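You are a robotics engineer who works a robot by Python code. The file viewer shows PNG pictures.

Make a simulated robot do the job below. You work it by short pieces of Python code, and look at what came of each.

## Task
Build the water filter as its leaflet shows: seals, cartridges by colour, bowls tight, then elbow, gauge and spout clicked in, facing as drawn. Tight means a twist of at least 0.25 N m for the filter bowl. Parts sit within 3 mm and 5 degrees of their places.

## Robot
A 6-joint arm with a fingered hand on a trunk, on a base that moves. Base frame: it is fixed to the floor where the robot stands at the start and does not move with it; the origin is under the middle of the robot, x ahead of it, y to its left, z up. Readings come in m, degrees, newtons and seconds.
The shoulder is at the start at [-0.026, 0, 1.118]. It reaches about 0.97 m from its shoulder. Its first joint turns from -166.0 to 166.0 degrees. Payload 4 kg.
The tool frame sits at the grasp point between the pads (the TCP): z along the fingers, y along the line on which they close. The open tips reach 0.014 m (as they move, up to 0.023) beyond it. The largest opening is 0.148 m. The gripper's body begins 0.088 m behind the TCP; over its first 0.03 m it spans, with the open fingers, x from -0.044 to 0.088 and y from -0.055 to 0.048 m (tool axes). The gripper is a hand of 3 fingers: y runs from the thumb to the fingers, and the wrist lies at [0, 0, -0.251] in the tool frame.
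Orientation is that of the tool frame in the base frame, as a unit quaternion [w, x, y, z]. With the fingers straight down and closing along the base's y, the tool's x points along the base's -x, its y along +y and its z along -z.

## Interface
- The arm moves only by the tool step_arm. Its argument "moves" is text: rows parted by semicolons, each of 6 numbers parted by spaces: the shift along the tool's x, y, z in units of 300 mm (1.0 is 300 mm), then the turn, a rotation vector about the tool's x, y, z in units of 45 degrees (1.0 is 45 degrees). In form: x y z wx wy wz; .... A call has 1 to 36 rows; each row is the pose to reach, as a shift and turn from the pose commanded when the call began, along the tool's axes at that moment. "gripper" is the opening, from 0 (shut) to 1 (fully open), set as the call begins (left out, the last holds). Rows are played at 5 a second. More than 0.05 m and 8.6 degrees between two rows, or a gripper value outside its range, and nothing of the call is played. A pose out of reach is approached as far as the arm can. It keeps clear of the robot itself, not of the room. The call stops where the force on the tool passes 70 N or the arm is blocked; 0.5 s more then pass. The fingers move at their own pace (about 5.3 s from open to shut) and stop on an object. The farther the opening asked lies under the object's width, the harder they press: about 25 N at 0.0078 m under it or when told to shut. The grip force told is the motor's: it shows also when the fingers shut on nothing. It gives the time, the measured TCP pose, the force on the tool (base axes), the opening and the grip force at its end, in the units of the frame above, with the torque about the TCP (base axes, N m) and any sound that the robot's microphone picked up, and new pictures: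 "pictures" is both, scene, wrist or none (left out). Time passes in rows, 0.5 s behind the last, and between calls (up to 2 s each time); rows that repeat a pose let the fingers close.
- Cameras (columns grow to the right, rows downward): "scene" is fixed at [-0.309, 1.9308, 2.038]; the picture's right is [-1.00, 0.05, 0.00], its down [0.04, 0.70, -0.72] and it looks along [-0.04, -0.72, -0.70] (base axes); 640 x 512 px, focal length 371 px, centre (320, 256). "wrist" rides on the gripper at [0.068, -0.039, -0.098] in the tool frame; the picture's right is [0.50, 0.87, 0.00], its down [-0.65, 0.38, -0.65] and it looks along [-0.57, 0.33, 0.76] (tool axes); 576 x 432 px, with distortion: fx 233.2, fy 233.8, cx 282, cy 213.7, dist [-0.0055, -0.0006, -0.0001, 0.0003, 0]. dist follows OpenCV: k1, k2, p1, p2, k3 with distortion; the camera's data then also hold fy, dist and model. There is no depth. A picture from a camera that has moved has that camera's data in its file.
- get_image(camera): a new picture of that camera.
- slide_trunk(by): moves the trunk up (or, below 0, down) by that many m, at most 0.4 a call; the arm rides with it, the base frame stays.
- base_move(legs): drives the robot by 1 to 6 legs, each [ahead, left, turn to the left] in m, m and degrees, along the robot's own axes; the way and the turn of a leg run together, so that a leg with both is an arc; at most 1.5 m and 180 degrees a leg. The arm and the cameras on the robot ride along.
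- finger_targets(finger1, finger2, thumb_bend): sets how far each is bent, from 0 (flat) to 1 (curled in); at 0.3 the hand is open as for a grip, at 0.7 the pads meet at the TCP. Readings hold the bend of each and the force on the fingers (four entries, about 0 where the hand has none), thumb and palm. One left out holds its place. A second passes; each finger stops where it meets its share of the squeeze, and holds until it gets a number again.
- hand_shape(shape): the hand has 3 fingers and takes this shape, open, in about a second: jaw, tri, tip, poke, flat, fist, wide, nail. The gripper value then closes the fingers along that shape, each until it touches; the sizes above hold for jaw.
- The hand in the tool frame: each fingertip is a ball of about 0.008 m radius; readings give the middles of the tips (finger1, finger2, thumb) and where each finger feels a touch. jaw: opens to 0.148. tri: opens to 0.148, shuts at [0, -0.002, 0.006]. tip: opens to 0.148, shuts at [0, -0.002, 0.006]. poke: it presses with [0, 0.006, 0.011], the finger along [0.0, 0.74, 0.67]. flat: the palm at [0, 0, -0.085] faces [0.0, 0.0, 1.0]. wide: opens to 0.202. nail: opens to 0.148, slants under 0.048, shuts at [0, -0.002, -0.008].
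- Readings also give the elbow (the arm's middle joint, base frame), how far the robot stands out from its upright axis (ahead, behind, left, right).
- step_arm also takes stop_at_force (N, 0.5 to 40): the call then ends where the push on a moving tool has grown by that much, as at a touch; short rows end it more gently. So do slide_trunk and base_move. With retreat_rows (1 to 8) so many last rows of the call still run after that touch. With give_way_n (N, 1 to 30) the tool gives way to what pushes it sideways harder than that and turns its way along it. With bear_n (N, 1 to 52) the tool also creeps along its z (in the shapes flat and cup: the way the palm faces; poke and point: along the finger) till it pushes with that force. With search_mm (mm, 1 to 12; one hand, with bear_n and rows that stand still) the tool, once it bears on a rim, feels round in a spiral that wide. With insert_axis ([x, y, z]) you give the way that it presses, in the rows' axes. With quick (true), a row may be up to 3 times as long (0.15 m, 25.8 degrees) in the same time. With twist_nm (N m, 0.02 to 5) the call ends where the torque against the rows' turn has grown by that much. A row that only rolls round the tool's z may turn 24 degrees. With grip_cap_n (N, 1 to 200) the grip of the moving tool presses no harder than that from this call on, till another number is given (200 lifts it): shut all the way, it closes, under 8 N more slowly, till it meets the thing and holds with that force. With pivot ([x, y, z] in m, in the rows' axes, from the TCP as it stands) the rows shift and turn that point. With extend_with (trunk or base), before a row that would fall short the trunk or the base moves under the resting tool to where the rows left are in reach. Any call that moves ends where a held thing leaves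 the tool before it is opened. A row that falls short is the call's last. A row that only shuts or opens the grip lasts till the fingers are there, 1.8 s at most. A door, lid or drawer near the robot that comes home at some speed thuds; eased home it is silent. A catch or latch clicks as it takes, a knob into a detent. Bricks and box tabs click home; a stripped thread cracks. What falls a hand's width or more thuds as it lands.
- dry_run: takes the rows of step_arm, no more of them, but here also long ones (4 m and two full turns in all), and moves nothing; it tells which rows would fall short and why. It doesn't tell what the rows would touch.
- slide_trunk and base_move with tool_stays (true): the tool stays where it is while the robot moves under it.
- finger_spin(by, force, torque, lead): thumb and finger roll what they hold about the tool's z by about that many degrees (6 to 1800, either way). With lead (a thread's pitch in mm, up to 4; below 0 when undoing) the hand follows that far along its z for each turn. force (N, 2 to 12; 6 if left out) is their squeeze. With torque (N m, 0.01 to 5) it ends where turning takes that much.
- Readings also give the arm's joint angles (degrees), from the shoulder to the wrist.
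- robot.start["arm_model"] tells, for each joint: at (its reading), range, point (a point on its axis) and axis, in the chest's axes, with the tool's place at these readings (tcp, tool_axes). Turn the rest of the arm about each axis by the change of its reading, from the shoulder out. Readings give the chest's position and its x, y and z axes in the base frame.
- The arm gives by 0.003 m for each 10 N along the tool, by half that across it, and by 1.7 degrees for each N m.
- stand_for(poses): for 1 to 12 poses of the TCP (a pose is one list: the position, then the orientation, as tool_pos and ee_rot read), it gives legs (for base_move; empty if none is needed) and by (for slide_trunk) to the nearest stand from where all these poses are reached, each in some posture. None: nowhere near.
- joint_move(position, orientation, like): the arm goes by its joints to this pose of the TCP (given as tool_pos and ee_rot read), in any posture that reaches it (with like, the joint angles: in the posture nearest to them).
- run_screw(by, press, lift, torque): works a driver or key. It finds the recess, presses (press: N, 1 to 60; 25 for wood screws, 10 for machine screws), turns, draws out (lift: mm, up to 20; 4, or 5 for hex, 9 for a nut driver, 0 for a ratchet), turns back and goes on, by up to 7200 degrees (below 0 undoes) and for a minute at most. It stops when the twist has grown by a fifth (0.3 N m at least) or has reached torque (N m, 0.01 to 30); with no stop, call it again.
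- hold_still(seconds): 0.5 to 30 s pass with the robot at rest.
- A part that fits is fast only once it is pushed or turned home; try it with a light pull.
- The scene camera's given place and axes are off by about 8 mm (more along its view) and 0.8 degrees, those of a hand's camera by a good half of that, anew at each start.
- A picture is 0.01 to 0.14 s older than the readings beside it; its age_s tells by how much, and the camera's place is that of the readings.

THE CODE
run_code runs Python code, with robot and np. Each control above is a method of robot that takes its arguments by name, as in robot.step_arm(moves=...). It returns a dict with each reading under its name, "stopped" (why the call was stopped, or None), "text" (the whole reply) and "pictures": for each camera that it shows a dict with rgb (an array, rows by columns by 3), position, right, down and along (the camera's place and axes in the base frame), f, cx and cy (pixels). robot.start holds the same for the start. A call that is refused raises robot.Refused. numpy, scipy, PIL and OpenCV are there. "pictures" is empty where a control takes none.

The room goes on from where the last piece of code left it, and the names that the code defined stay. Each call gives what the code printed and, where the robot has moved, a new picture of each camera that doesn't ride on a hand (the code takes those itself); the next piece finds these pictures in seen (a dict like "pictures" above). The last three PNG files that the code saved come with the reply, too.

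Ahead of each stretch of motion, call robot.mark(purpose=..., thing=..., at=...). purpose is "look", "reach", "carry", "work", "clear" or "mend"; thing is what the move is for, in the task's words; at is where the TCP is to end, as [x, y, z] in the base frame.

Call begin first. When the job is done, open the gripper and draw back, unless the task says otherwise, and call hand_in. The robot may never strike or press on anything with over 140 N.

Request:
begin()

```text
The code runs in /workdir/runs/start0.
t: 0.0
tool_pos: [0.3161, -0.2224, 1.1541]
ee_rot: [-0.001, -0.001, 1.0, 0.0]
wrist_force: [0.1, -0.4, 0.2]
moment: [0.03, -0.03, 0.02]
grip_width: 0.1478
gripper_force: 0.0
shape: jaw
bend: [0.3, 0.3, 0.3]
finger forces: [0.0, 0.0, 0.0, 0.1, 0.0, 0.0]
fingertips: [[0.0712, 0.0415, 0.0063], [-0.0709, 0.0404, 0.0054], [0.0007, -0.0819, 0.0049]]
joint angles: [36.7, -1.6, 0.0, 105.1, 5.1, 70.1, -128.1]
elbow: [0.0455, -0.0167, 1.4876]
trunk travel left (down, up): [-0.269, 0.048]
robot x, y, heading: [0.0003, -0.0012, -0.0]
stands out: [0.399, 0.282, 0.36, 0.313]
chest position: [-0.0561, 0.0011, 1.1228]
chest axes: [[0.9903, 0.0, -0.1387], [0.0, 1.0, 0.0], [0.1387, 0.0, 0.9903]]
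at 0 s; pictures: scene
```

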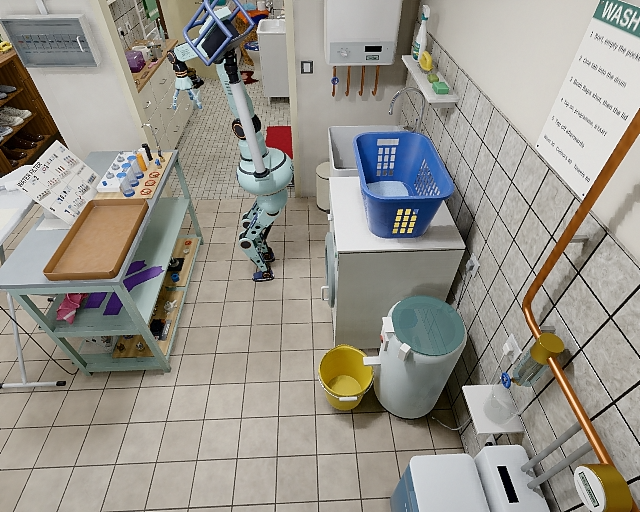

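```python
from PIL import Image
import cv2
print({k:v for k,v in robot.start.items() if k not in('pictures','text')})
s=robot.get_image(camera='scene'); w=robot.get_image(camera='wrist')
print(s.keys())
print({k:v for k,v in w['pictures']['wrist'].items() if k!='rgb'})
print({k:v for k,v in s['pictures']['scene'].items() if k!='rgb'})
im=Image.fromarray(s['pictures']['scene']['rgb'])
im.crop((0,110,220,310)).resize((1320,1200),Image.LANCZOS).save('a.png')
Image.fromarray(w['pictures']['wrist']['rgb']).resize((1152,864),Image.LANCZOS).save('b.png')
```

```text
{'stopped': None, 't': 0.0, 'tool_pos': [0.3161, -0.2224, 1.1541], 'ee_rot': [-0.001, -0.001, 1.0, 0.0], 'wrist_force': [0.1, -0.4, 0.2], 'moment': [0.03, -0.03, 0.02], 'grip_width': 0.1478, 'gripper_force': 0.0, 'shape': 'jaw', 'bend': [0.3, 0.3, 0.3], 'finger forces': [0.0, 0.0, 0.0, 0.1, 0.0, 0.0], 'fingertips': [[0.0712, 0.0415, 0.0063], [-0.0709, 0.0404, 0.0054], [0.0007, -0.0819, 0.0049]], 'joint angles': [36.7, -1.6, 0.0, 105.1, 5.1, 70.1, -128.1], 'elbow': [0.0455, -0.0167, 1.4876], 'trunk travel left (down, up)': [-0.269, 0.048], 'robot x, y, heading': [0.0003, -0.0012, -0.0], 'stands out': [0.399, 0.282, 0.36, 0.313], 'chest position': [-0.0561, 0.0011, 1.1228], 'chest axes': [[0.9903, 0.0, -0.1387], [0.0, 1.0, 0.0], [0.1387, 0.0, 0.9903]], 'arm_model': {'at': [36.66, -1.57, 0.0, 105.08, 5.07, 70.13, -128.13], 'range': [[-164.0, 164.0], [-84.0, 118.0], [0.0, 0.0], [2.0, 147.0], [-164.0, 164.0], [-115.0, 115.0], [-172.0, 172.0]], 'point': [[0.03, 0.0, -0.1675], [0.03, 0.0, 0.0], [0.0275, 0.0018, 0.1123], [0.0523, -0.0166, 0.3753], [0.1456, -0.0861, 0.3864], [0.3289, -0.2225, 0.3315], [0.3387, -0.2225, 0.2622]], 'axis': [[0.0, 0.0, -1.0], [0.5971, 0.8022, 0.0], [0.0, 0.0, 0.0], [0.5971, 0.8022, 0.0], [0.78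, -0.5805, -0.2336], [0.6113, 0.7867, 0.0858], [0.1392, -0.0001, -0.9903]], 'slides': [False, False, False, False, False, False, False], 'tcp': [0.3638, -0.2225, 0.0833], 'tool_axes': [[-0.9903, -0.0002, -0.1392], [-0.0001, 1.0, -0.0001], [0.1392, -0.0001, -0.9903]]}}
dict_keys(['stopped', 'text', 'taken', 'pictures'])
{'position': array([ 0.2473, -0.262 ,  1.2523]), 'right': array([-5.010e-01,  8.654e-01,  3.000e-04]), 'down': array([0.6542, 0.3785, 0.6548]), 'along': array([ 0.5665,  0.3282, -0.7558]), 'f': 233.2, 'cx': 282.0, 'cy': 213.7, 'fy': 233.8, 'dist': array([-0.0055, -0.0006, -0.0001,  0.0003,  0.    ]), 'model': 'radial', 'age_s': 0.096}
{'position': array([-0.309 ,  1.9308,  2.038 ]), 'right': array([-0.9985,  0.0549,  0.    ]), 'down': array([ 0.0383,  0.6958, -0.7172]), 'along': array([-0.0394, -0.7162, -0.6968]), 'f': 370.9, 'cx': 320.0, 'cy': 256.0, 'age_s': 0.106}
at 0 s; pictures: a.png, b.png
```

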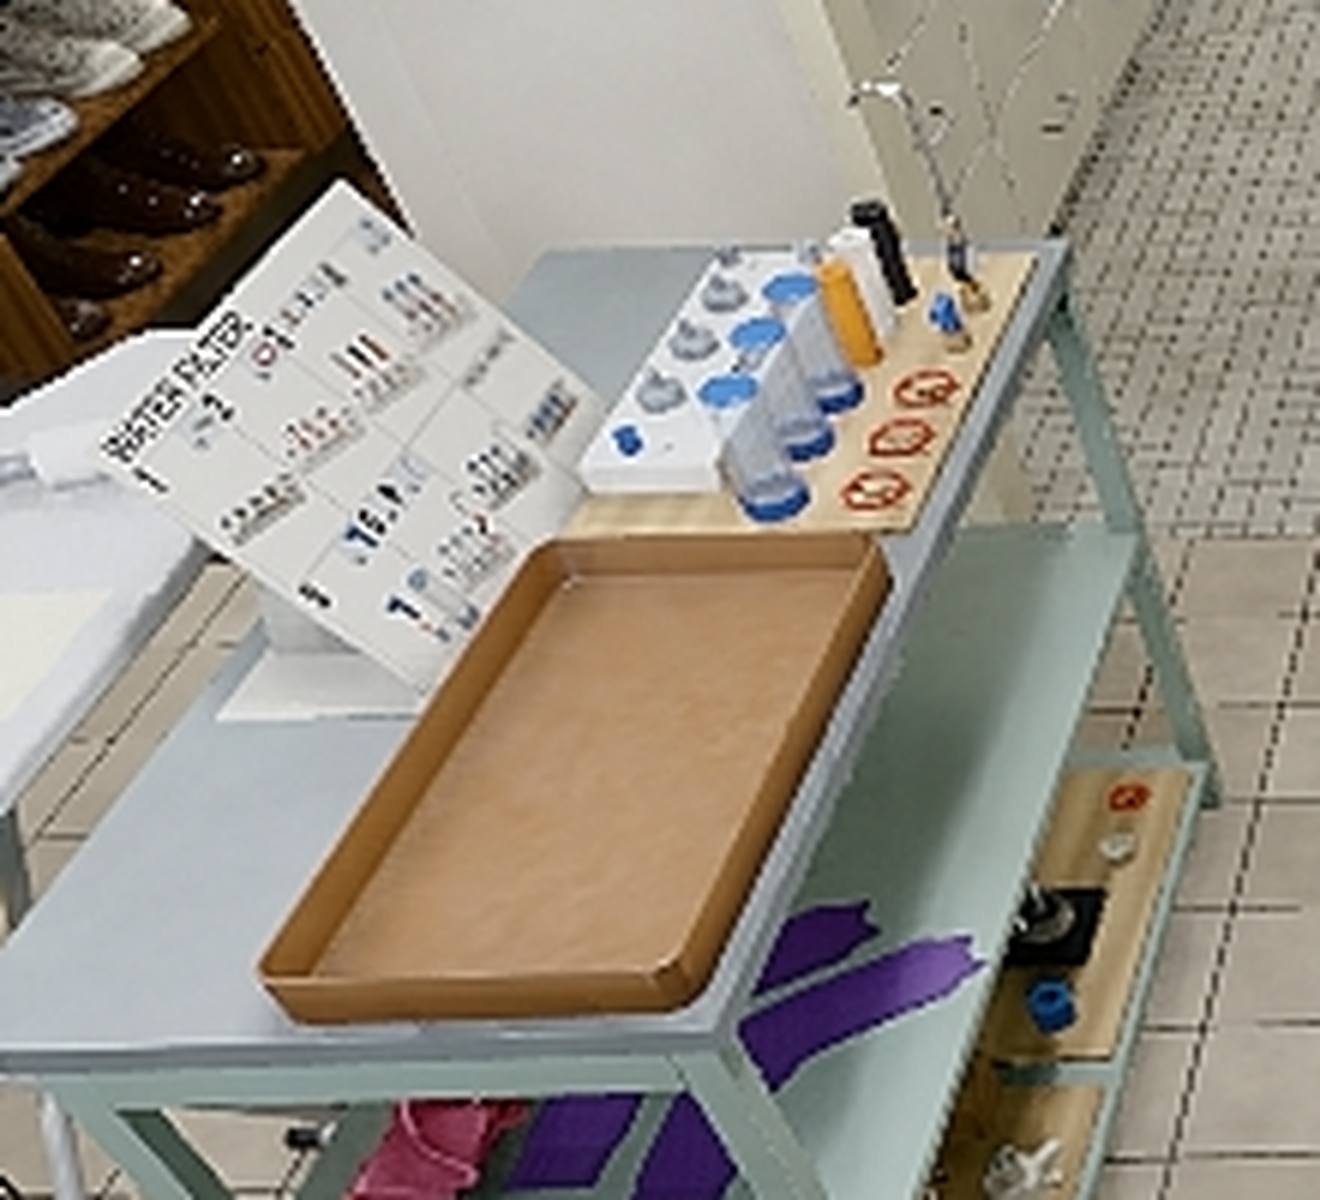

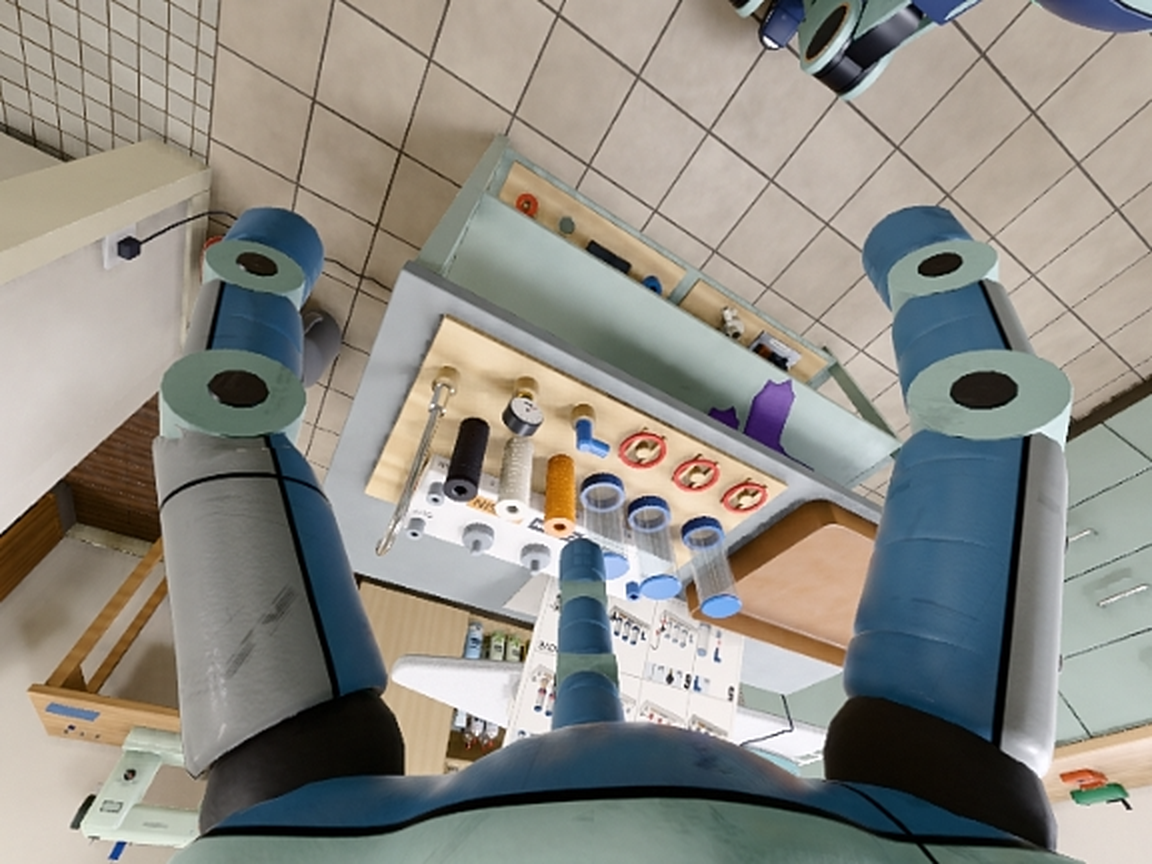

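```python
from scipy.spatial.transform import Rotation as Rot
from scipy.optimize import least_squares
np.set_printoptions(precision=4,suppress=True,linewidth=150)
def K_of(p): return np.array([[p['f'],0,p['cx']],[0,p.get('fy',p['f']),p['cy']],[0,0,1.]])
def Rc(p): return np.array([p['right'],p['down'],p['along']],float).T
def ray(p,u,v):
    d=np.array(p.get('dist',np.zeros(5)),float)
    x=cv2.undistortPoints(np.array([[[u,v]]],float),K_of(p),d)[0,0]
    r=Rc(p)@np.array([x[0],x[1],1]); return np.array(p['position'],float),r/np.linalg.norm(r)
def proj(p,X):
    X=np.atleast_2d(np.array(X,float)); c=(X-np.array(p['position']))@Rc(p)
    d=np.array(p.get('dist',np.zeros(5)),float)
    return cv2.projectPoints(c,np.zeros(3),np.zeros(3),K_of(p),d)[0][:,0,:]
def onz(p,u,v,z):
    o,r=ray(p,u,v); return o+r*(z-o[2])/r[2]
def tri(obs):
    A=np.zeros((3,3));b=np.zeros(3)
    for p,u,v in obs:
        o,r=ray(p,u,v); M=np.eye(3)-np.outer(r,r); A+=M;b+=M@o
    X=np.linalg.solve(A,b)
    return X,[np.round(proj(p,X)[0]-[u,v],1).tolist() for p,u,v in obs]
from PIL import ImageDraw
def crop(p,box,name,sc=None,grid=True,pts=None):
    rgb=p['rgb'] if isinstance(p,dict) else p
    x0,y0,x1,y1=box
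    if sc is None: sc=max(1,int(1300/max(x1-x0,y1-y0)))
    im=Image.fromarray(np.asarray(rgb).astype(np.uint8)).crop(box).resize(((x1-x0)*sc,(y1-y0)*sc),Image.BICUBIC)
    d=ImageDraw.Draw(im)
    if grid:
        st=10 if sc>=5 else (20 if sc>=3 else 50)
        for x in range((x0//st+1)*st,x1,st):
            X=(x-x0+.5)*sc; d.line([(X,0),(X,8)],fill=(255,0,0)); d.text((X+2,8),str(x),fill=(255,0,0))
        for y in range((y0//st+1)*st,y1,st):
            Y=(y-y0+.5)*sc; d.line([(0,Y),(8,Y)],fill=(255,0,0)); d.text((10,Y-5),str(y),fill=(255,0,0))
    if pts is not None:
        for u,v in pts:
            X=(u-x0+.5)*sc;Y=(v-y0+.5)*sc; d.ellipse([X-1.5,Y-1.5,X+1.5,Y+1.5],fill=(0,255,0))
    im.save(name); return sc
S0=s['pictures']['scene'];W0=w['pictures']['wrist']
def avg(cam='wrist',n=4):
    ps=[robot.get_image(camera=cam)['pictures'][cam] for _ in range(n)]
    p=dict(ps[-1]); p['rgb']=np.mean([q['rgb'] for q in ps],0).round().astype(np.uint8); return p
W0b=robot.get_image(camera='wrist')['pictures']['wrist']
print(np.abs(W0b['rgb'].astype(int)-W0['rgb']).mean())
crop(W0,(170,140,410,380),'a.png',5)
for n,a,b in [('board c1',(1037/6,110+254/6),(444/2,315/2)),('board c2',(912/6,110+528/6),(787/2,486/2)),('seal3',(874/6,110+490/6),(744/2,495/2)),('seal1',(925/6,110+388/6),(642/2,449/2)),('bowltop3',(728/6,110+390/6),(720/2,604/2)),('orange',(833/6,110+266/6),(559/2,526/2))]:
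    print(n,tri([(S0,a[0]-.5,a[1]-.5),(W0,b[0]-.5,b[1]-.5)]))
```

```text
2.7143789116083674
board c1 (array([ 0.4908, -0.2562,  0.8697]), [[2.6, 1.0], [-3.1, 8.2]])
board c2 (array([0.5042, 0.2127, 0.8527]), [[2.5, 0.9], [-2.1, 4.5]])
seal3 (array([0.543 , 0.1692, 0.8627]), [[3.2, 1.4], [-2.7, 6.0]])
seal1 (array([0.5393, 0.003 , 0.8675]), [[2.9, 1.3], [-2.9, 6.6]])
bowltop3 (array([0.6334, 0.1758, 0.9707]), [[3.2, 2.2], [-2.5, 7.1]])
orange (array([ 0.6159, -0.0651,  0.9568]), [[3.1, 2.3], [-3.7, 8.7]])
at 0 s; pictures: a.png
```

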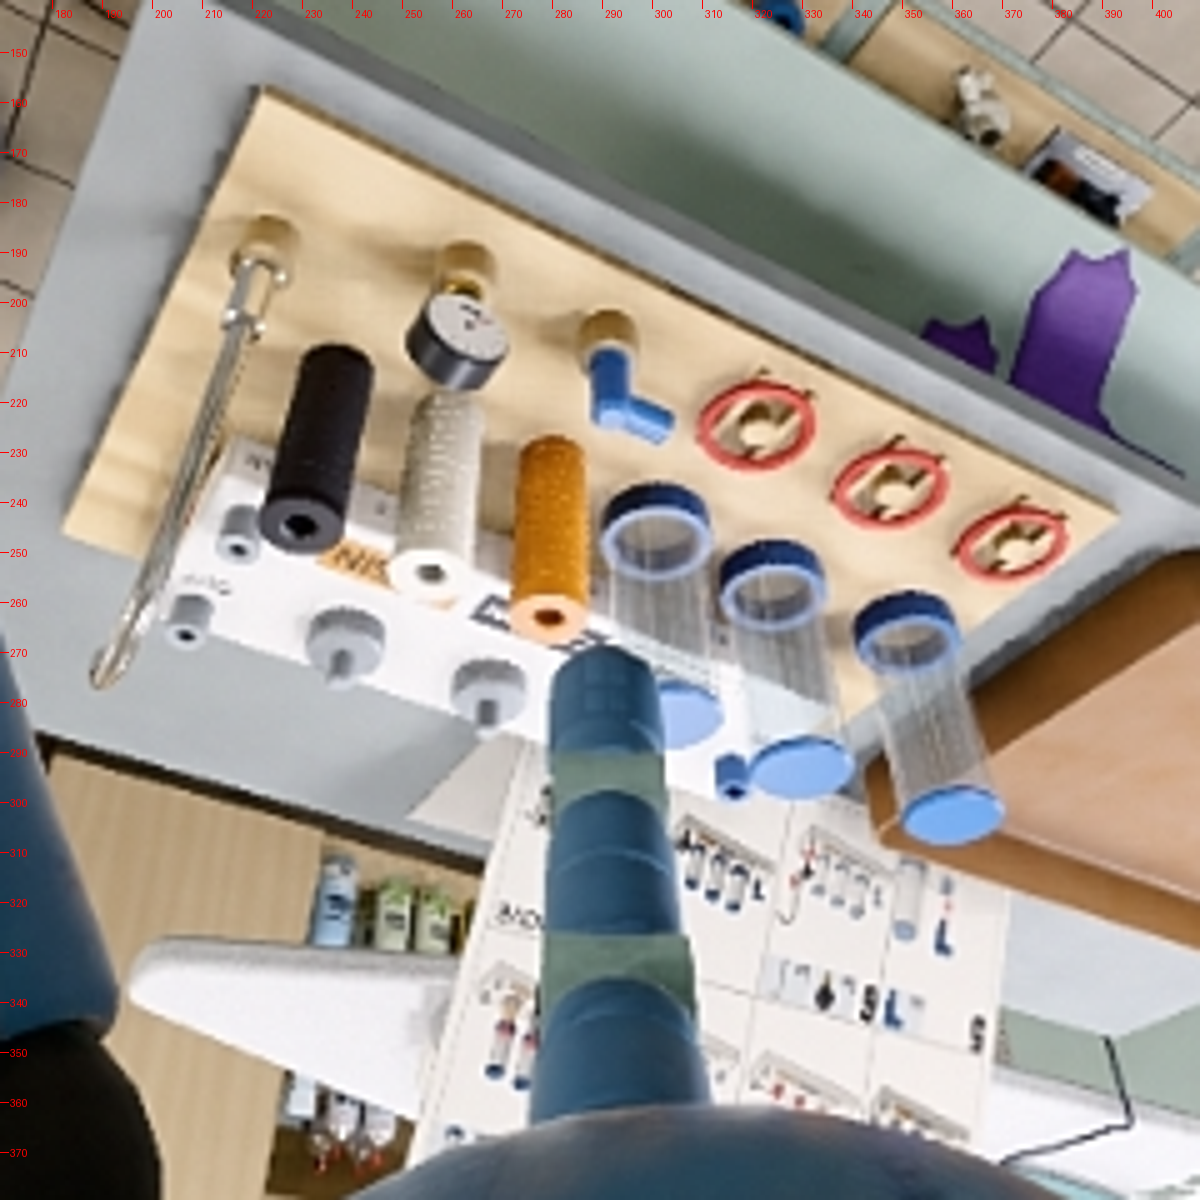

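```python
def sp(a,b): return (a/6-.5,110+b/6-.5)
for n,a in [('leaf bl',(420,692)),('leaf br',(605,405)),('tab fl',(720,1030)),('tab fr',(1065,243)),('tab br',(545,252)),('head',(580,490)),('head2',(720,490))]:
    print(n,onz(S0,*sp(*a),0.85))
for x in (0.85,0.9,0.95):
  for n,a in [('leaf tl',(98,470)),('leaf tr',(340,180))]:
    o,r=ray(S0,*sp(*a)); print(n,o+r*(x-o[0])/r[0])
for n,uv,z in [('boss1',(238,268),.9),('boss2',(267,278),.9),('portA',(217,249),.91),('portB',(207,266),.91),('portC',(316,298),.91),('spout',(222,192),.88),('gauge',(262,197),.88),('elbow',(291,210),.88)]:
    print(n,onz(W0,*uv,z))
def Rdown(yaw):  # yaw about base z from the start orientation
    return Rot.from_euler('z',yaw,degrees=True)*Rot.from_matrix(np.diag([-1.,1,-1]))
def q(R): x=R.as_quat(); return [x[3],x[0],x[1],x[2]]
def Rq(qq): return Rot.from_quat([qq[1],qq[2],qq[3],qq[0]])
poses=[[.54,.17,.87]+q(Rdown(0)),[.54,-.22,.92]+q(Rdown(0)),[.76,.17,1.15]+q(Rdown(0)),[.76,-.2,1.15]+q(Rdown(0)),[.76,.1,.9]+q(Rdown(0))]
print(robot.stand_for(poses=[[float(v) for v in p] for p in poses])['text'])
crop(S0,(130,0,330,300),'a.png',4)
```

```text
leaf bl [0.8701 0.4158 0.85  ]
leaf br [ 0.8785 -0.0278  0.85  ]
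tab fl [0.4925 0.8174 0.85  ]
tab fr [ 0.4993 -0.3306  0.85  ]
tab br [ 1.0552 -0.3414  0.85  ]
head [0.8479 0.1201 0.85  ]
head2 [0.7173 0.1273 0.85  ]
leaf tl [0.85   0.5967 1.1902]
leaf tr [0.85   0.2177 1.2085]
leaf tl [0.9    0.5391 1.1537]
leaf tr [0.9    0.1438 1.1727]
leaf tl [0.95   0.4816 1.1171]
leaf tr [0.95   0.0699 1.1369]
boss1 [ 0.7218 -0.1145  0.9   ]
boss2 [ 0.7239 -0.0315  0.9   ]
portA [ 0.6668 -0.187   0.91  ]
portB [ 0.7385 -0.1865  0.91  ]
portC [0.728  0.1275 0.91  ]
spout [ 0.5367 -0.23    0.88  ]
gauge [ 0.5083 -0.1567  0.88  ]
elbow [ 0.5082 -0.0892  0.88  ]
legs: None
by: None
at 0 s; pictures: scene, a.png
```

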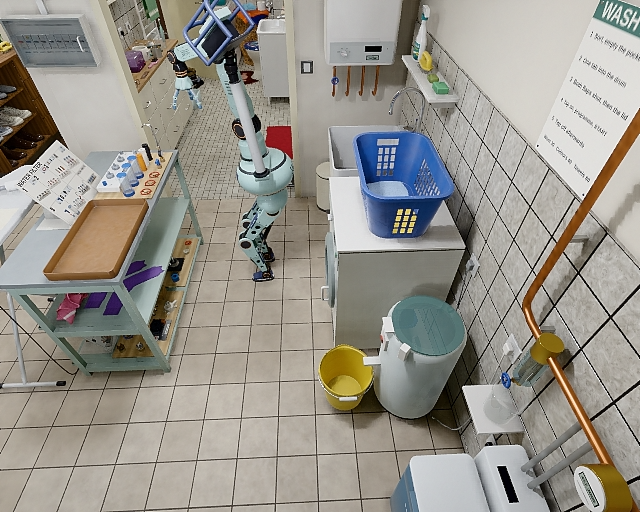

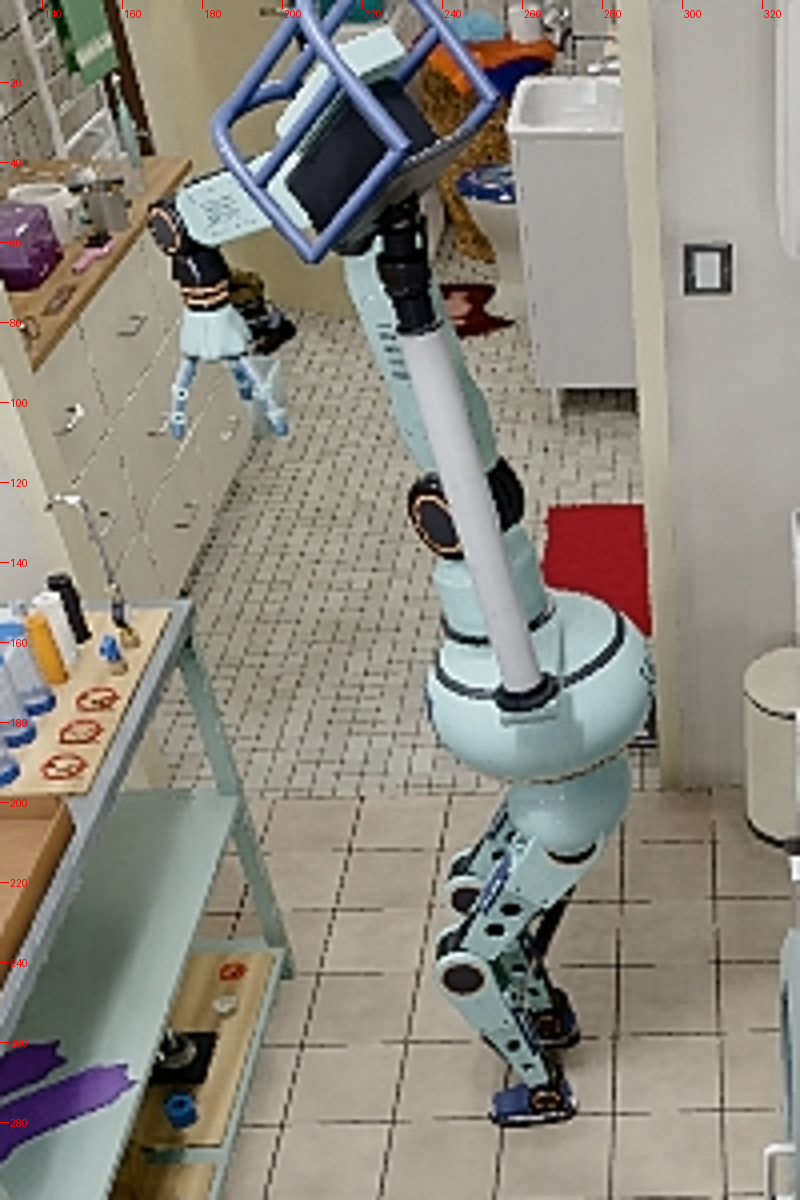

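```python
AM=robot.start['arm_model']
at=np.array(AM['at']);rng=np.array(AM['range']);PP=np.array(AM['point']);AX=np.array(AM['axis'])
def fk(j,chest_p,chest_ax,allp=False):
    R=np.eye(3);t=np.zeros(3);pts=[]
    for i in range(7):
        pts.append(R@PP[i]+t)
        if np.linalg.norm(AX[i])<.5: continue
        Ri=Rot.from_rotvec(AX[i]/np.linalg.norm(AX[i])*np.radians(j[i]-at[i])).as_matrix()
        t=t+R@(PP[i]-Ri@PP[i]);R=R@Ri
    C=np.array(chest_ax).T
    p=C@(R@np.array(AM['tcp'])+t)+chest_p; Rt=C@R@np.array(AM['tool_axes']).T
    if allp: return p,Rt,[C@x+chest_p for x in pts]
    return p,Rt
idx=[0,1,3,4,5,6]
def ik(p,R,chest_p,chest_ax,j0=None,free7=False):
    j0=np.array(at if j0 is None else j0,float)
    lo=rng[idx,0].copy();hi=rng[idx,1].copy()
    if free7: lo[-1]=-720;hi[-1]=720
    def f(x):
        j=np.zeros(7);j[idx]=x;a,b=fk(j,chest_p,chest_ax)
        return np.r_[(a-p),0.3*(Rot.from_matrix(b)*R.inv()).as_rotvec()]
    r=least_squares(f,np.clip(j0[idx],lo+.01,hi-.01),bounds=(lo,hi))
    j=np.zeros(7);j[idx]=r.x
    return j.round(0),round(float(np.linalg.norm(r.fun)),4)
cp0=np.array(robot.start['chest position']);ca0=robot.start['chest axes']
print(fk(at,cp0,ca0))
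for adv in (0.15,0.2,0.25):
    print(adv)
    for p in [[.52,.17,.87],[.52,-.22,.92],[.52,-.22,1.2],[.73,.13,1.15],[.74,-.19,1.15],[.73,.05,.9],[.73,.05,1.17]]:
        print(p,ik(np.array(p),Rdown(0),cp0+[adv,0,0],ca0,free7=True))
```

```text
(array([ 0.3157, -0.2214,  1.1548]), array([[-1.    , -0.0001,  0.0005],
       [-0.0002,  1.    , -0.0001],
       [-0.0005, -0.0001, -1.    ]]))
0.15
[0.52, 0.17, 0.87] (array([-23.,  26.,   0., 119.,  -7.,  28., -61.]), 0.0)
[0.52, -0.22, 0.92] (array([  30.,   23.,    0.,  114.,    7.,   37., -125.]), 0.0)
[0.52, -0.22, 1.2] (array([  33.,    4.,    0.,   90.,    4.,   79., -123.]), 0.0)
[0.73, 0.13, 1.15] (array([-13.,  33.,   0.,  52.,  -2.,  88., -77.]), 0.0)
[0.74, -0.19, 1.15] (array([  18.,   40.,    0.,   39.,    3.,   93., -108.]), 0.0)
[0.73, 0.05, 0.9] (array([ -5.,  42.,   0.,  78.,  -1.,  53., -85.]), 0.0)
[0.73, 0.05, 1.17] (array([ -5.,  30.,   0.,  53.,  -1.,  89., -85.]), 0.0)
0.2
[0.52, 0.17, 0.87] (array([-26.,  22.,   0., 128.,  -9.,  23., -56.]), 0.0)
[0.52, -0.22, 0.92] (array([  33.,   18.,    0.,  122.,    8.,   33., -130.]), 0.0)
[0.52, -0.22, 1.2] (array([  37.,   -2.,    0.,   98.,    5.,   78., -127.]), 0.0)
[0.73, 0.13, 1.15] (array([-14.,  23.,   0.,  69.,  -2.,  80., -76.]), 0.0)
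[0.74, -0.19, 1.15] (array([  20.,   28.,    0.,   60.,    3.,   84., -110.]), 0.0)
[0.73, 0.05, 0.9] (array([ -5.,  35.,   0.,  91.,  -1.,  46., -84.]), 0.0)
[0.73, 0.05, 1.17] (array([ -5.,  20.,   0.,  70.,  -1.,  82., -84.]), 0.0)
0.25
[0.52, 0.17, 0.87] (array([-30.,  19.,   0., 136., -13.,  18., -48.]), 0.0)
[0.52, -0.22, 0.92] (array([  38.,   15.,    0.,  130.,   10.,   29., -136.]), 0.0)
[0.52, -0.22, 1.2] (array([  42.,   -8.,    0.,  105.,    5.,   77., -133.]), 0.0)
[0.73, 0.13, 1.15] (array([-16.,  15.,   0.,  82.,  -2.,  76., -74.]), 0.0)
[0.74, -0.19, 1.15] (array([  22.,   20.,    0.,   75.,    3.,   78., -112.]), 0.0)
[0.73, 0.05, 0.9] (array([ -6.,  30.,   0., 103.,  -1.,  40., -84.]), 0.0)
[0.73, 0.05, 1.17] (array([ -6.,  12.,   0.,  83.,  -1.,  78., -84.]), 0.0)
at 0 s; pictures: none, as the robot has not moved
```

```python
last=dict(robot.start)
cmd=[np.array(last['tool_pos']),Rdown(0)]
def show(r,extra=()):
    for k in ('stopped','tool_pos','wrist_force','moment','grip_width','gripper_force','finger forces','joint angles')+tuple(extra):
        if k in r: print(k,r[k],end=' | ')
    R=Rq(r['ee_rot']); print('yaw/tilt',(R*Rdown(0).inv()).as_euler('ZYX',degrees=True).round(2))
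    known={'stopped','t','tool_pos','ee_rot','wrist_force','moment','grip_width','gripper_force','shape','bend','finger forces','fingertips','joint angles','elbow','trunk travel left (down, up)','robot x, y, heading','stands out','chest position','chest axes','text','pictures'}
    o={k:v for k,v in r.items() if k not in known}
    if o: print('   ',o)
def sync(r=None):
    r=r or last; cmd[0]=np.array(r['tool_pos']);cmd[1]=Rq(r['ee_rot'])
def rows(poses):
    p0,R0=cmd; out=[]
    for p,R in poses:
        d=R0.inv().apply(np.array(p)-p0)/0.3; w=np.degrees((R0.inv()*R).as_rotvec())/45
        out.append(' '.join('%.5f'%v for v in np.r_[d,w]))
    return '; '.join(out)
def play(poses,quiet=False,**kw):
    global last
    r=robot.step_arm(moves=rows(poses),**kw); last=r
    if r['stopped'] or any(k in kw for k in('bear_n','give_way_n')): sync(r)
    else: cmd[0]=np.array(poses[-1][0],float);cmd[1]=poses[-1][1]
    if not quiet: show(r)
    return r
def path(pts,R=None,v=0.035,wd=7.0,nmin=2,round_=0.03,rot_span=(0,1)):
    p0,R0=cmd; R=R0 if R is None else R
    P=[np.array(p0,float)]+[np.array(p,float) for p in pts]
    Q=[P[0]]
    for i in range(1,len(P)-1):
        a=P[i-1]-P[i];b=P[i+1]-P[i];la,lb=np.linalg.norm(a),np.linalg.norm(b)
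        if la<1e-6 or lb<1e-6: continue
        rr=min(round_,la*.5,lb*.5);A=P[i]+a/la*rr;B=P[i]+b/lb*rr
        Q+=[(1-t)**2*A+2*t*(1-t)*P[i]+t*t*B for t in np.linspace(0,1,9)]
    Q.append(P[-1]);Q=np.array(Q)
    s=np.r_[0,np.cumsum(np.linalg.norm(np.diff(Q,axis=0),axis=1))];L=s[-1]
    rv=(R0.inv()*R).as_rotvec();ang=np.degrees(np.linalg.norm(rv))/(rot_span[1]-rot_span[0])
    n=int(max(nmin,np.ceil(max(L/v,ang/wd)*1.25)))
    t=np.arange(1,n+1)/n;a=.2
    u=np.where(t<a,t*t/(2*a),np.where(t>1-a,(1-a)-(1-t)**2/(2*a),t-a/2))/(1-a)
    return [(np.array([np.interp(x*L,s,Q[:,k]) for k in range(3)]) if L>1e-7 else P[-1],R0*Rot.from_rotvec(rv*np.clip((x-rot_span[0])/(rot_span[1]-rot_span[0]),0,1))) for x in u]
CAM=np.array([0.068,-0.039,-0.098])
PICS={'W0':W0}
def snap(name,n=4):
    p=avg('wrist',n); p['tool']=(np.array(last['tool_pos']),Rq(last['ee_rot'])); p['tips']=np.array(last['fingertips']); PICS[name]=p; return p
W0=snap('W0')
Rl=Rot.from_euler('y',-38,degrees=True)*Rdown(-30)
pl=np.array([0.43,0.19,1.17])-Rl.apply(CAM)
print(pl,ik(pl,Rl,cp0,ca0))
robot.mark(purpose='look',thing='leaflet',at=pl.tolist())
r=play(path([pl],Rl,v=0.045))
W1=snap('W1'); crop(W1,(0,0,576,432),'a.png',2)
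```

```text
[0.5521 0.1898 1.141 ] (array([-26.,   9.,   0., 102., -37.,  32.,  -9.]), 0.0)
stopped None | tool_pos [0.5523, 0.191, 1.1432] | wrist_force [0.1, -0.3, 0.8] | moment [0.0, 0.02, -0.01] | grip_width 0.1478 | gripper_force 0.1 | finger forces [0.1, 0.0, 0.0, 0.1, 0.0, 0.0] | joint angles [-26.1, 8.9, 0.0, 101.6, -36.4, 31.9, -9.2] | yaw/tilt [-36.02 -32.14  21.45]
    {"joints allow a turn about the tool's z of": [180.0, -160.0]}
at 3 s; pictures: scene, a.png
```

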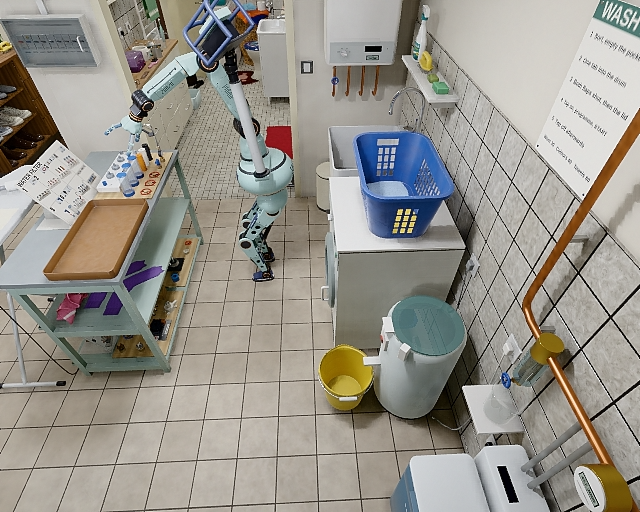

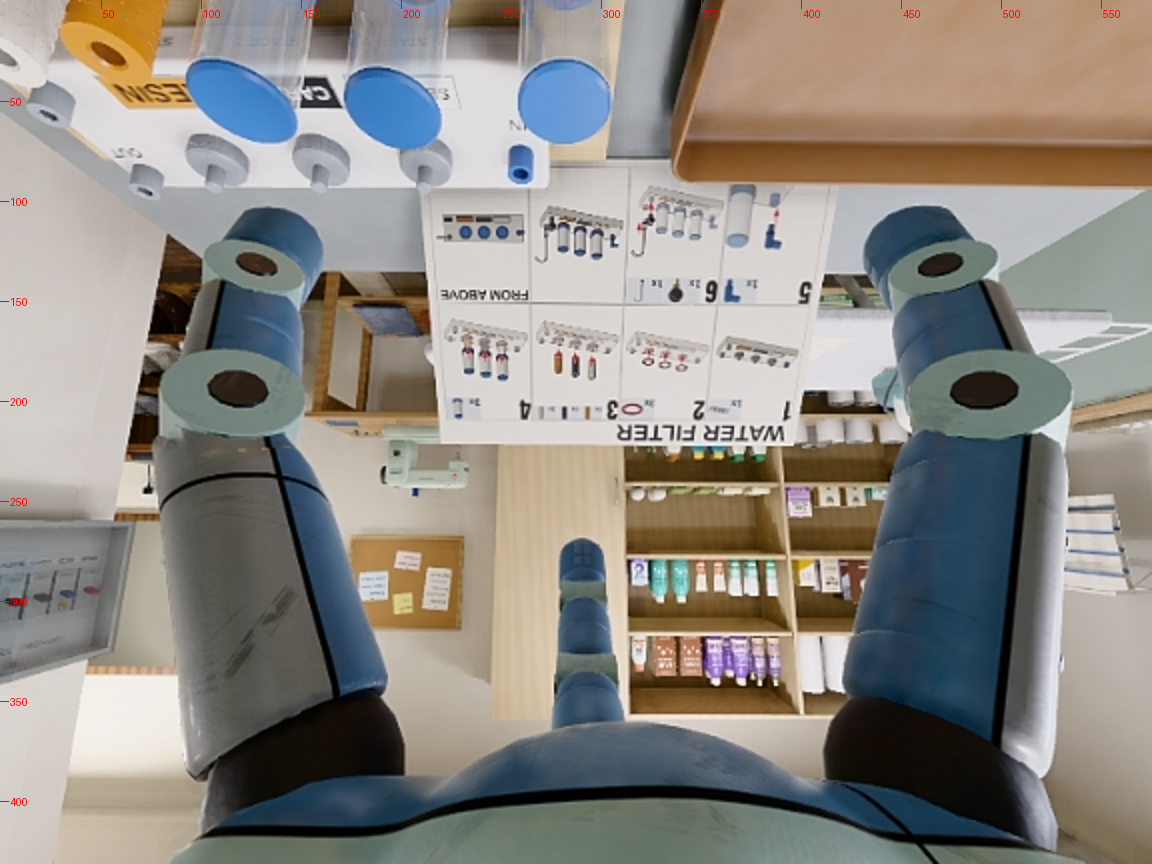

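```python
robot.mark(purpose='look',thing='leaflet',at=(pl+[.2,0,0]).tolist())
r=robot.base_move(legs=[[0.2,0,0]]); last=r; sync(r); show(r,('robot x, y, heading','chest position','chest axes'))
W2=snap('W2',8); crop(W2,(0,0,576,432),'a.png',2)
Image.fromarray(W2['rgb']).crop((110,0,500,230)).rotate(180).resize((1560,920),Image.LANCZOS).save('b.png')
```

```text
stopped None | tool_pos [0.7621, 0.192, 1.1417] | wrist_force [1.8, -0.3, 0.4] | moment [-0.01, 0.01, 0.0] | grip_width 0.1478 | gripper_force 0.2 | finger forces [0.1, 0.0, 0.0, 0.0, 0.0, 0.0] | joint angles [-26.0, 8.9, 0.0, 101.6, -36.3, 31.8, -9.4] | robot x, y, heading [0.2091, -0.0019, 0.1] | chest position [0.1545, -0.0001, 1.1226] | chest axes [[0.99, 0.0015, -0.1413], [-0.0015, 1.0, 0.0], [0.1413, 0.0002, 0.99]] | yaw/tilt [-35.9  -32.01  21.12]
at 5 s; pictures: scene, a.png, b.png
```

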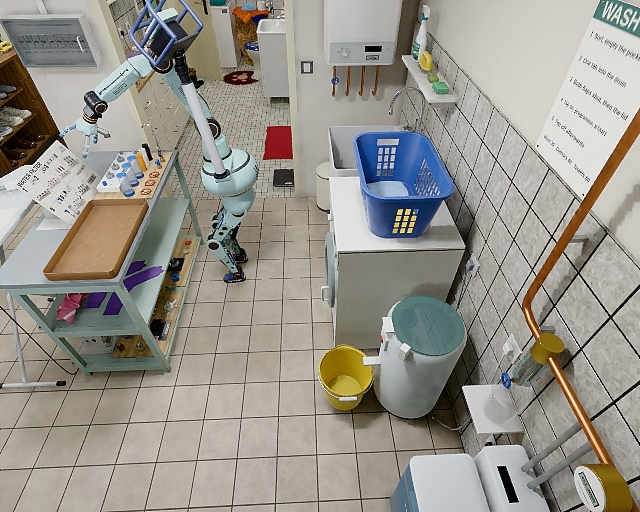

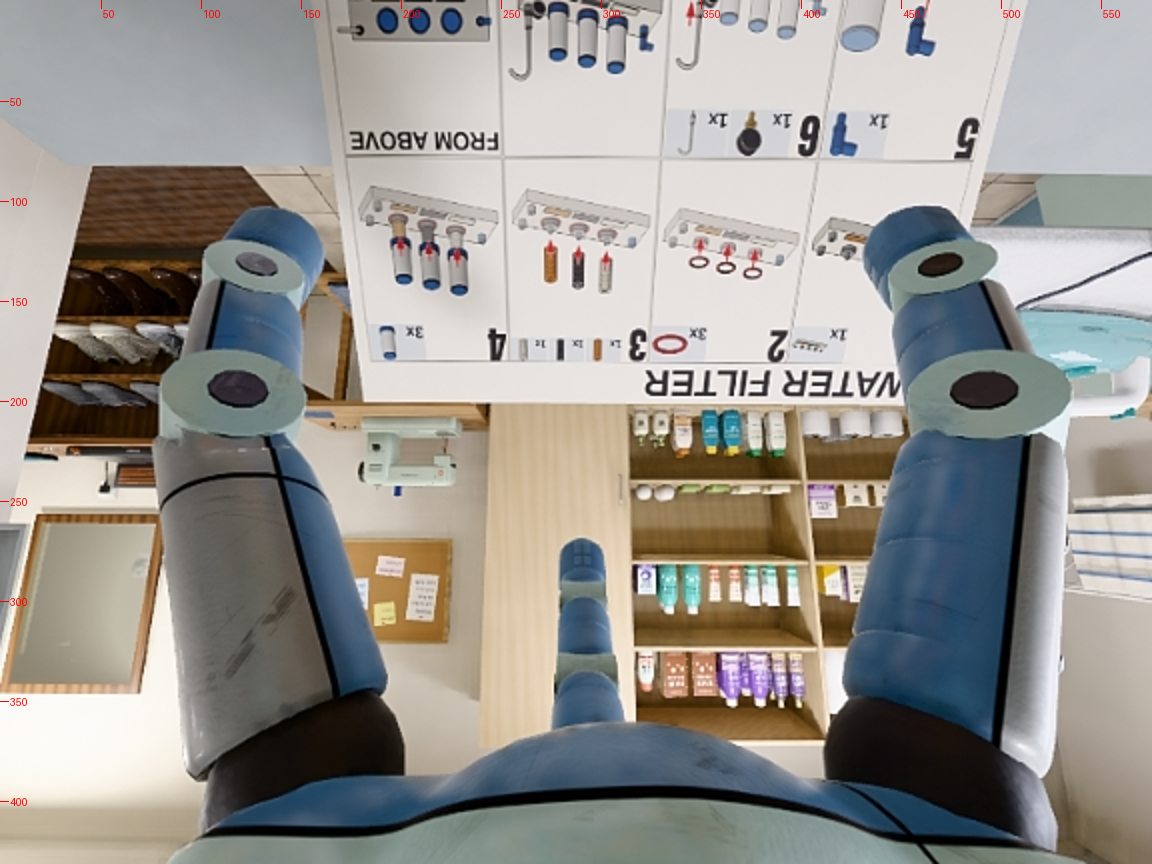

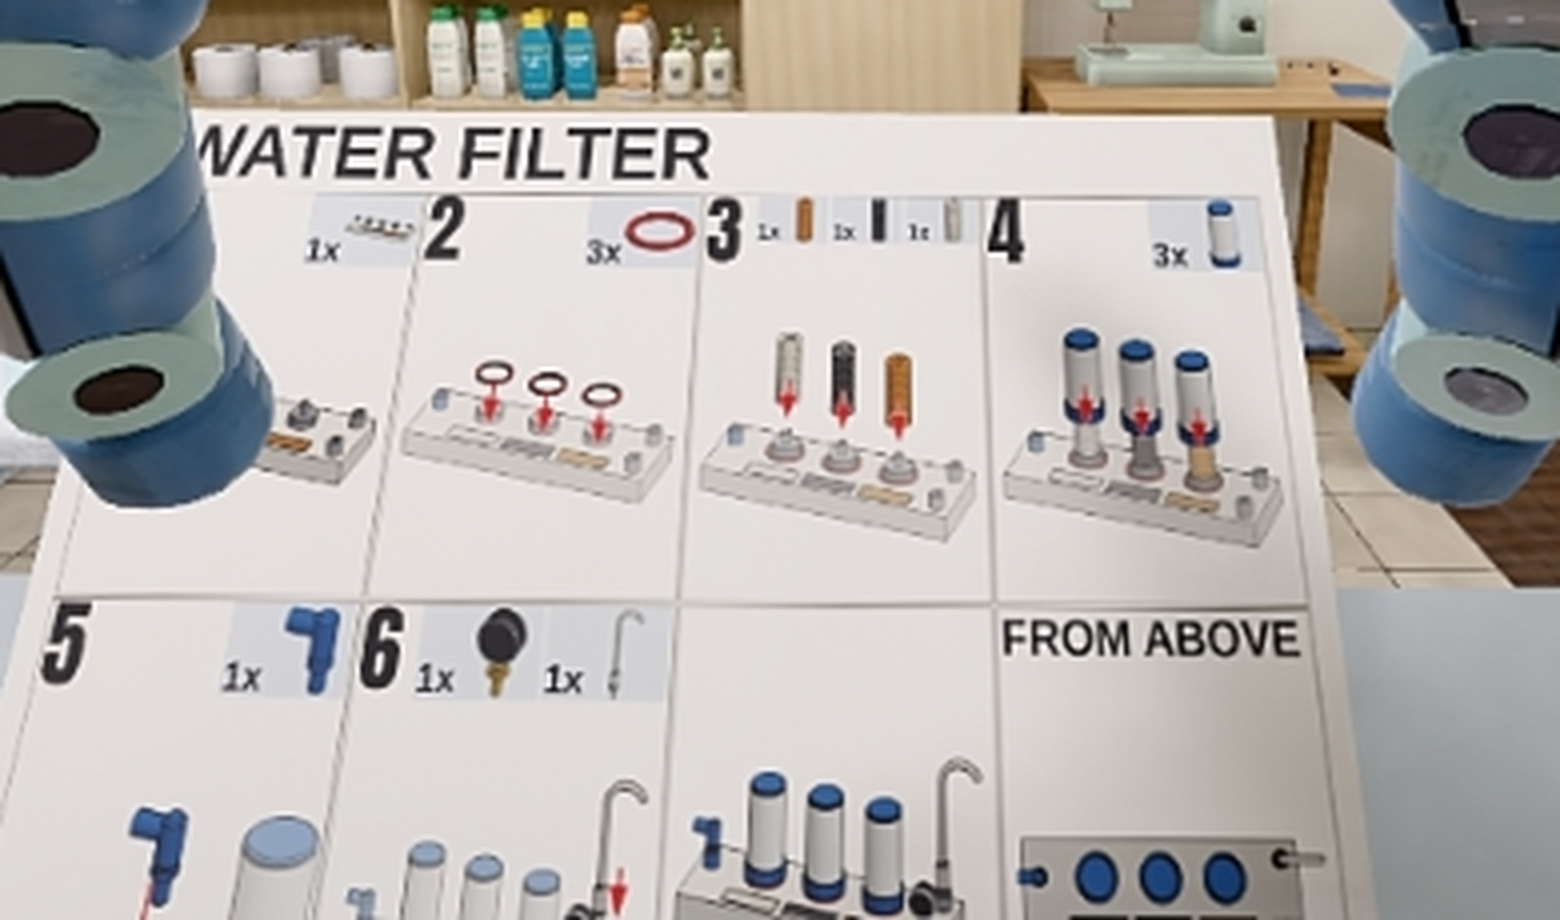

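```python
for n,a,b in [('bowltop3',(360,302.5),(281.5,50)),('bowltop2',(329.7,293),(196,53.5)),('orange',(279.3,262.8),(53,27)),('portB',(207,266.3),(72,94.5)),('portA',(217,248.8),(23.5,56.5)),('portC',(316.5,297.5),(260,87))]:
    print(n,tri([(W0,*a),(W1,*b)]))
print('leaf top',tri([(W1,221,221),(W2,181,200)]))
print('leaf mid',tri([(W1,264,151),(W2,251,78)]))
print('spout',tri([(S0,*sp(875-18,88-10)),(W0,191,274)]))
Image.fromarray(W1['rgb']).crop((200,70,430,230)).rotate(180).resize((1380,960),Image.LANCZOS).save('b.png')
```

```text
bowltop3 (array([0.6338, 0.19  , 0.9534]), [[-0.5, 1.0], [0.4, -3.2]])
bowltop2 (array([0.6394, 0.0978, 0.9514]), [[-0.5, 1.2], [-0.2, -3.6]])
orange (array([ 0.6274, -0.0514,  0.9273]), [[-1.0, 1.9], [-1.7, -5.6]])
portB (array([ 0.7872, -0.1796,  0.8824]), [[-0.8, 1.6], [-0.7, -2.8]])
portA (array([ 0.708 , -0.1808,  0.882 ]), [[-0.9, 1.8], [-1.4, -4.0]])
portC (array([0.7623, 0.1546, 0.889 ]), [[-0.5, 1.5], [0.1, -3.2]])
leaf top (array([0.9627, 0.0487, 1.084 ]), [[-0.3, 0.5], [0.5, -0.8]])
leaf mid (array([0.9017, 0.1513, 0.9387]), [[-0.0, 0.0], [0.1, -0.0]])
spout (array([ 0.6048, -0.2333,  1.0582]), [[3.5, 3.8], [-9.2, 16.2]])
at 5 s; pictures: b.png
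```

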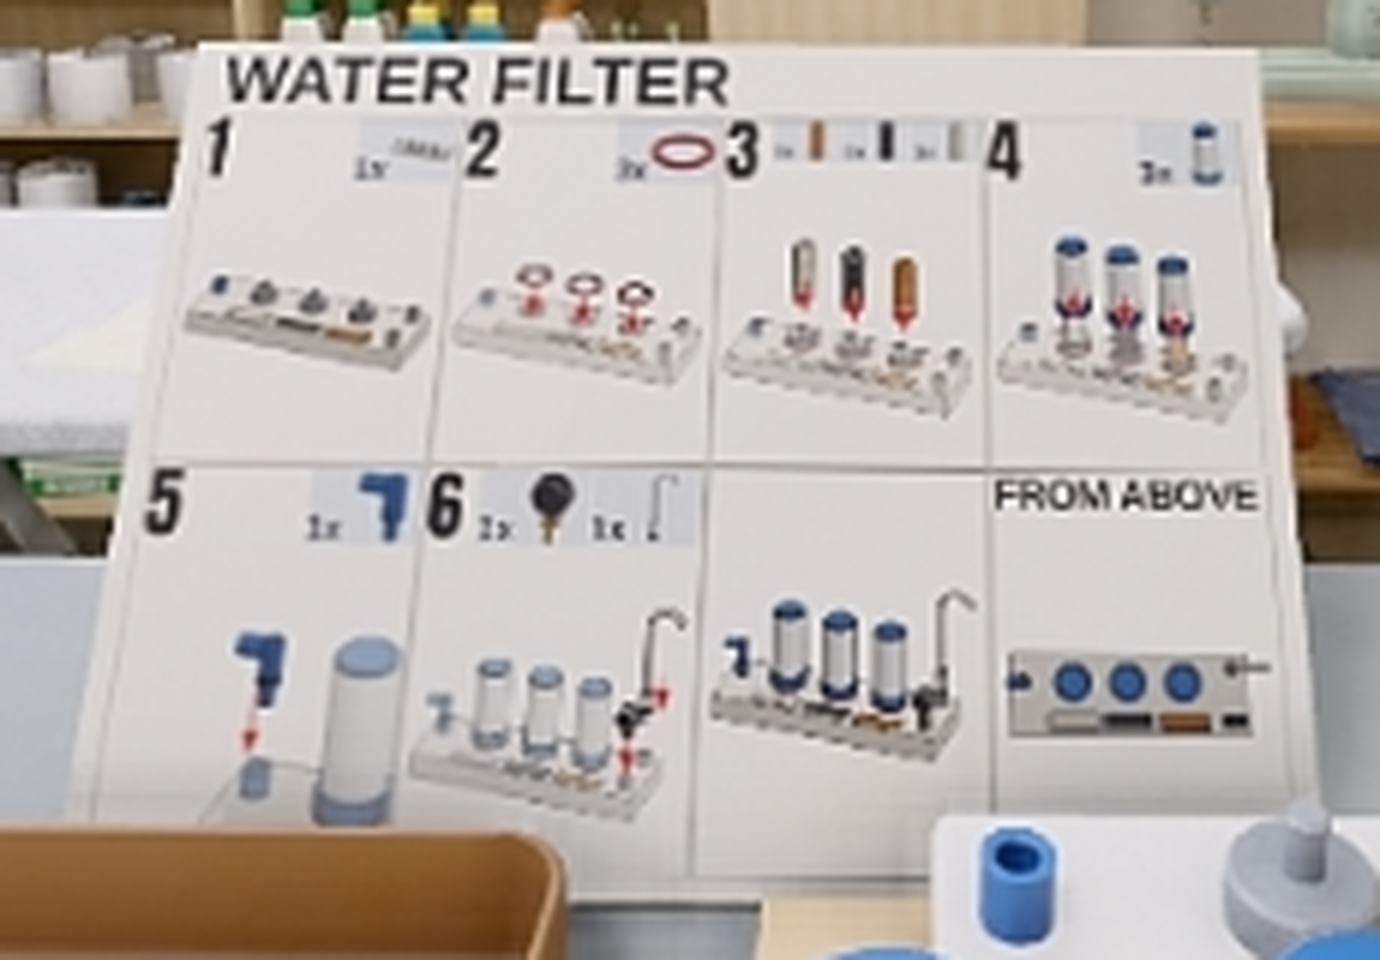

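```python
Rl=Rot.from_euler('y',-12,degrees=True)*Rdown(-30)
pl=np.array([0.70,0.10,1.075])-Rl.apply(CAM)
def IK(p,R,**k): return ik(np.array(p,float),R,np.array(last['chest position']),last['chest axes'],j0=last['joint angles'],**k)
print(pl,IK(pl,Rl))
robot.mark(purpose='look',thing='leaflet and filter head',at=pl.tolist())
r=play(path([pl],Rl,v=0.04))
W3=snap('W3',8); crop(W3,(0,0,576,432),'a.png',2)
Image.fromarray(W3['rgb']).crop((160,100,440,290)).rotate(180).resize((1400,950),Image.LANCZOS).save('b.png')
```

```text
[0.7971 0.0998 0.9954] (array([-10.,  29.,   0.,  85.,  -5.,  46., -47.]), 0.0)
stopped None | tool_pos [0.7943, 0.1008, 0.9974] | wrist_force [-0.3, -0.9, -1.1] | moment [-0.02, 0.02, -0.03] | grip_width 0.1478 | gripper_force 0.0 | finger forces [0.0, 0.0, 0.1, 0.0, 0.1, 0.1] | joint angles [-10.4, 29.1, 0.0, 85.4, -4.4, 45.5, -47.3] | yaw/tilt [-30.31 -10.41   6.4 ]
    {"joints allow a turn about the tool's z of": [220.0, -120.0]}
at 6 s; pictures: scene, a.png, b.png
```

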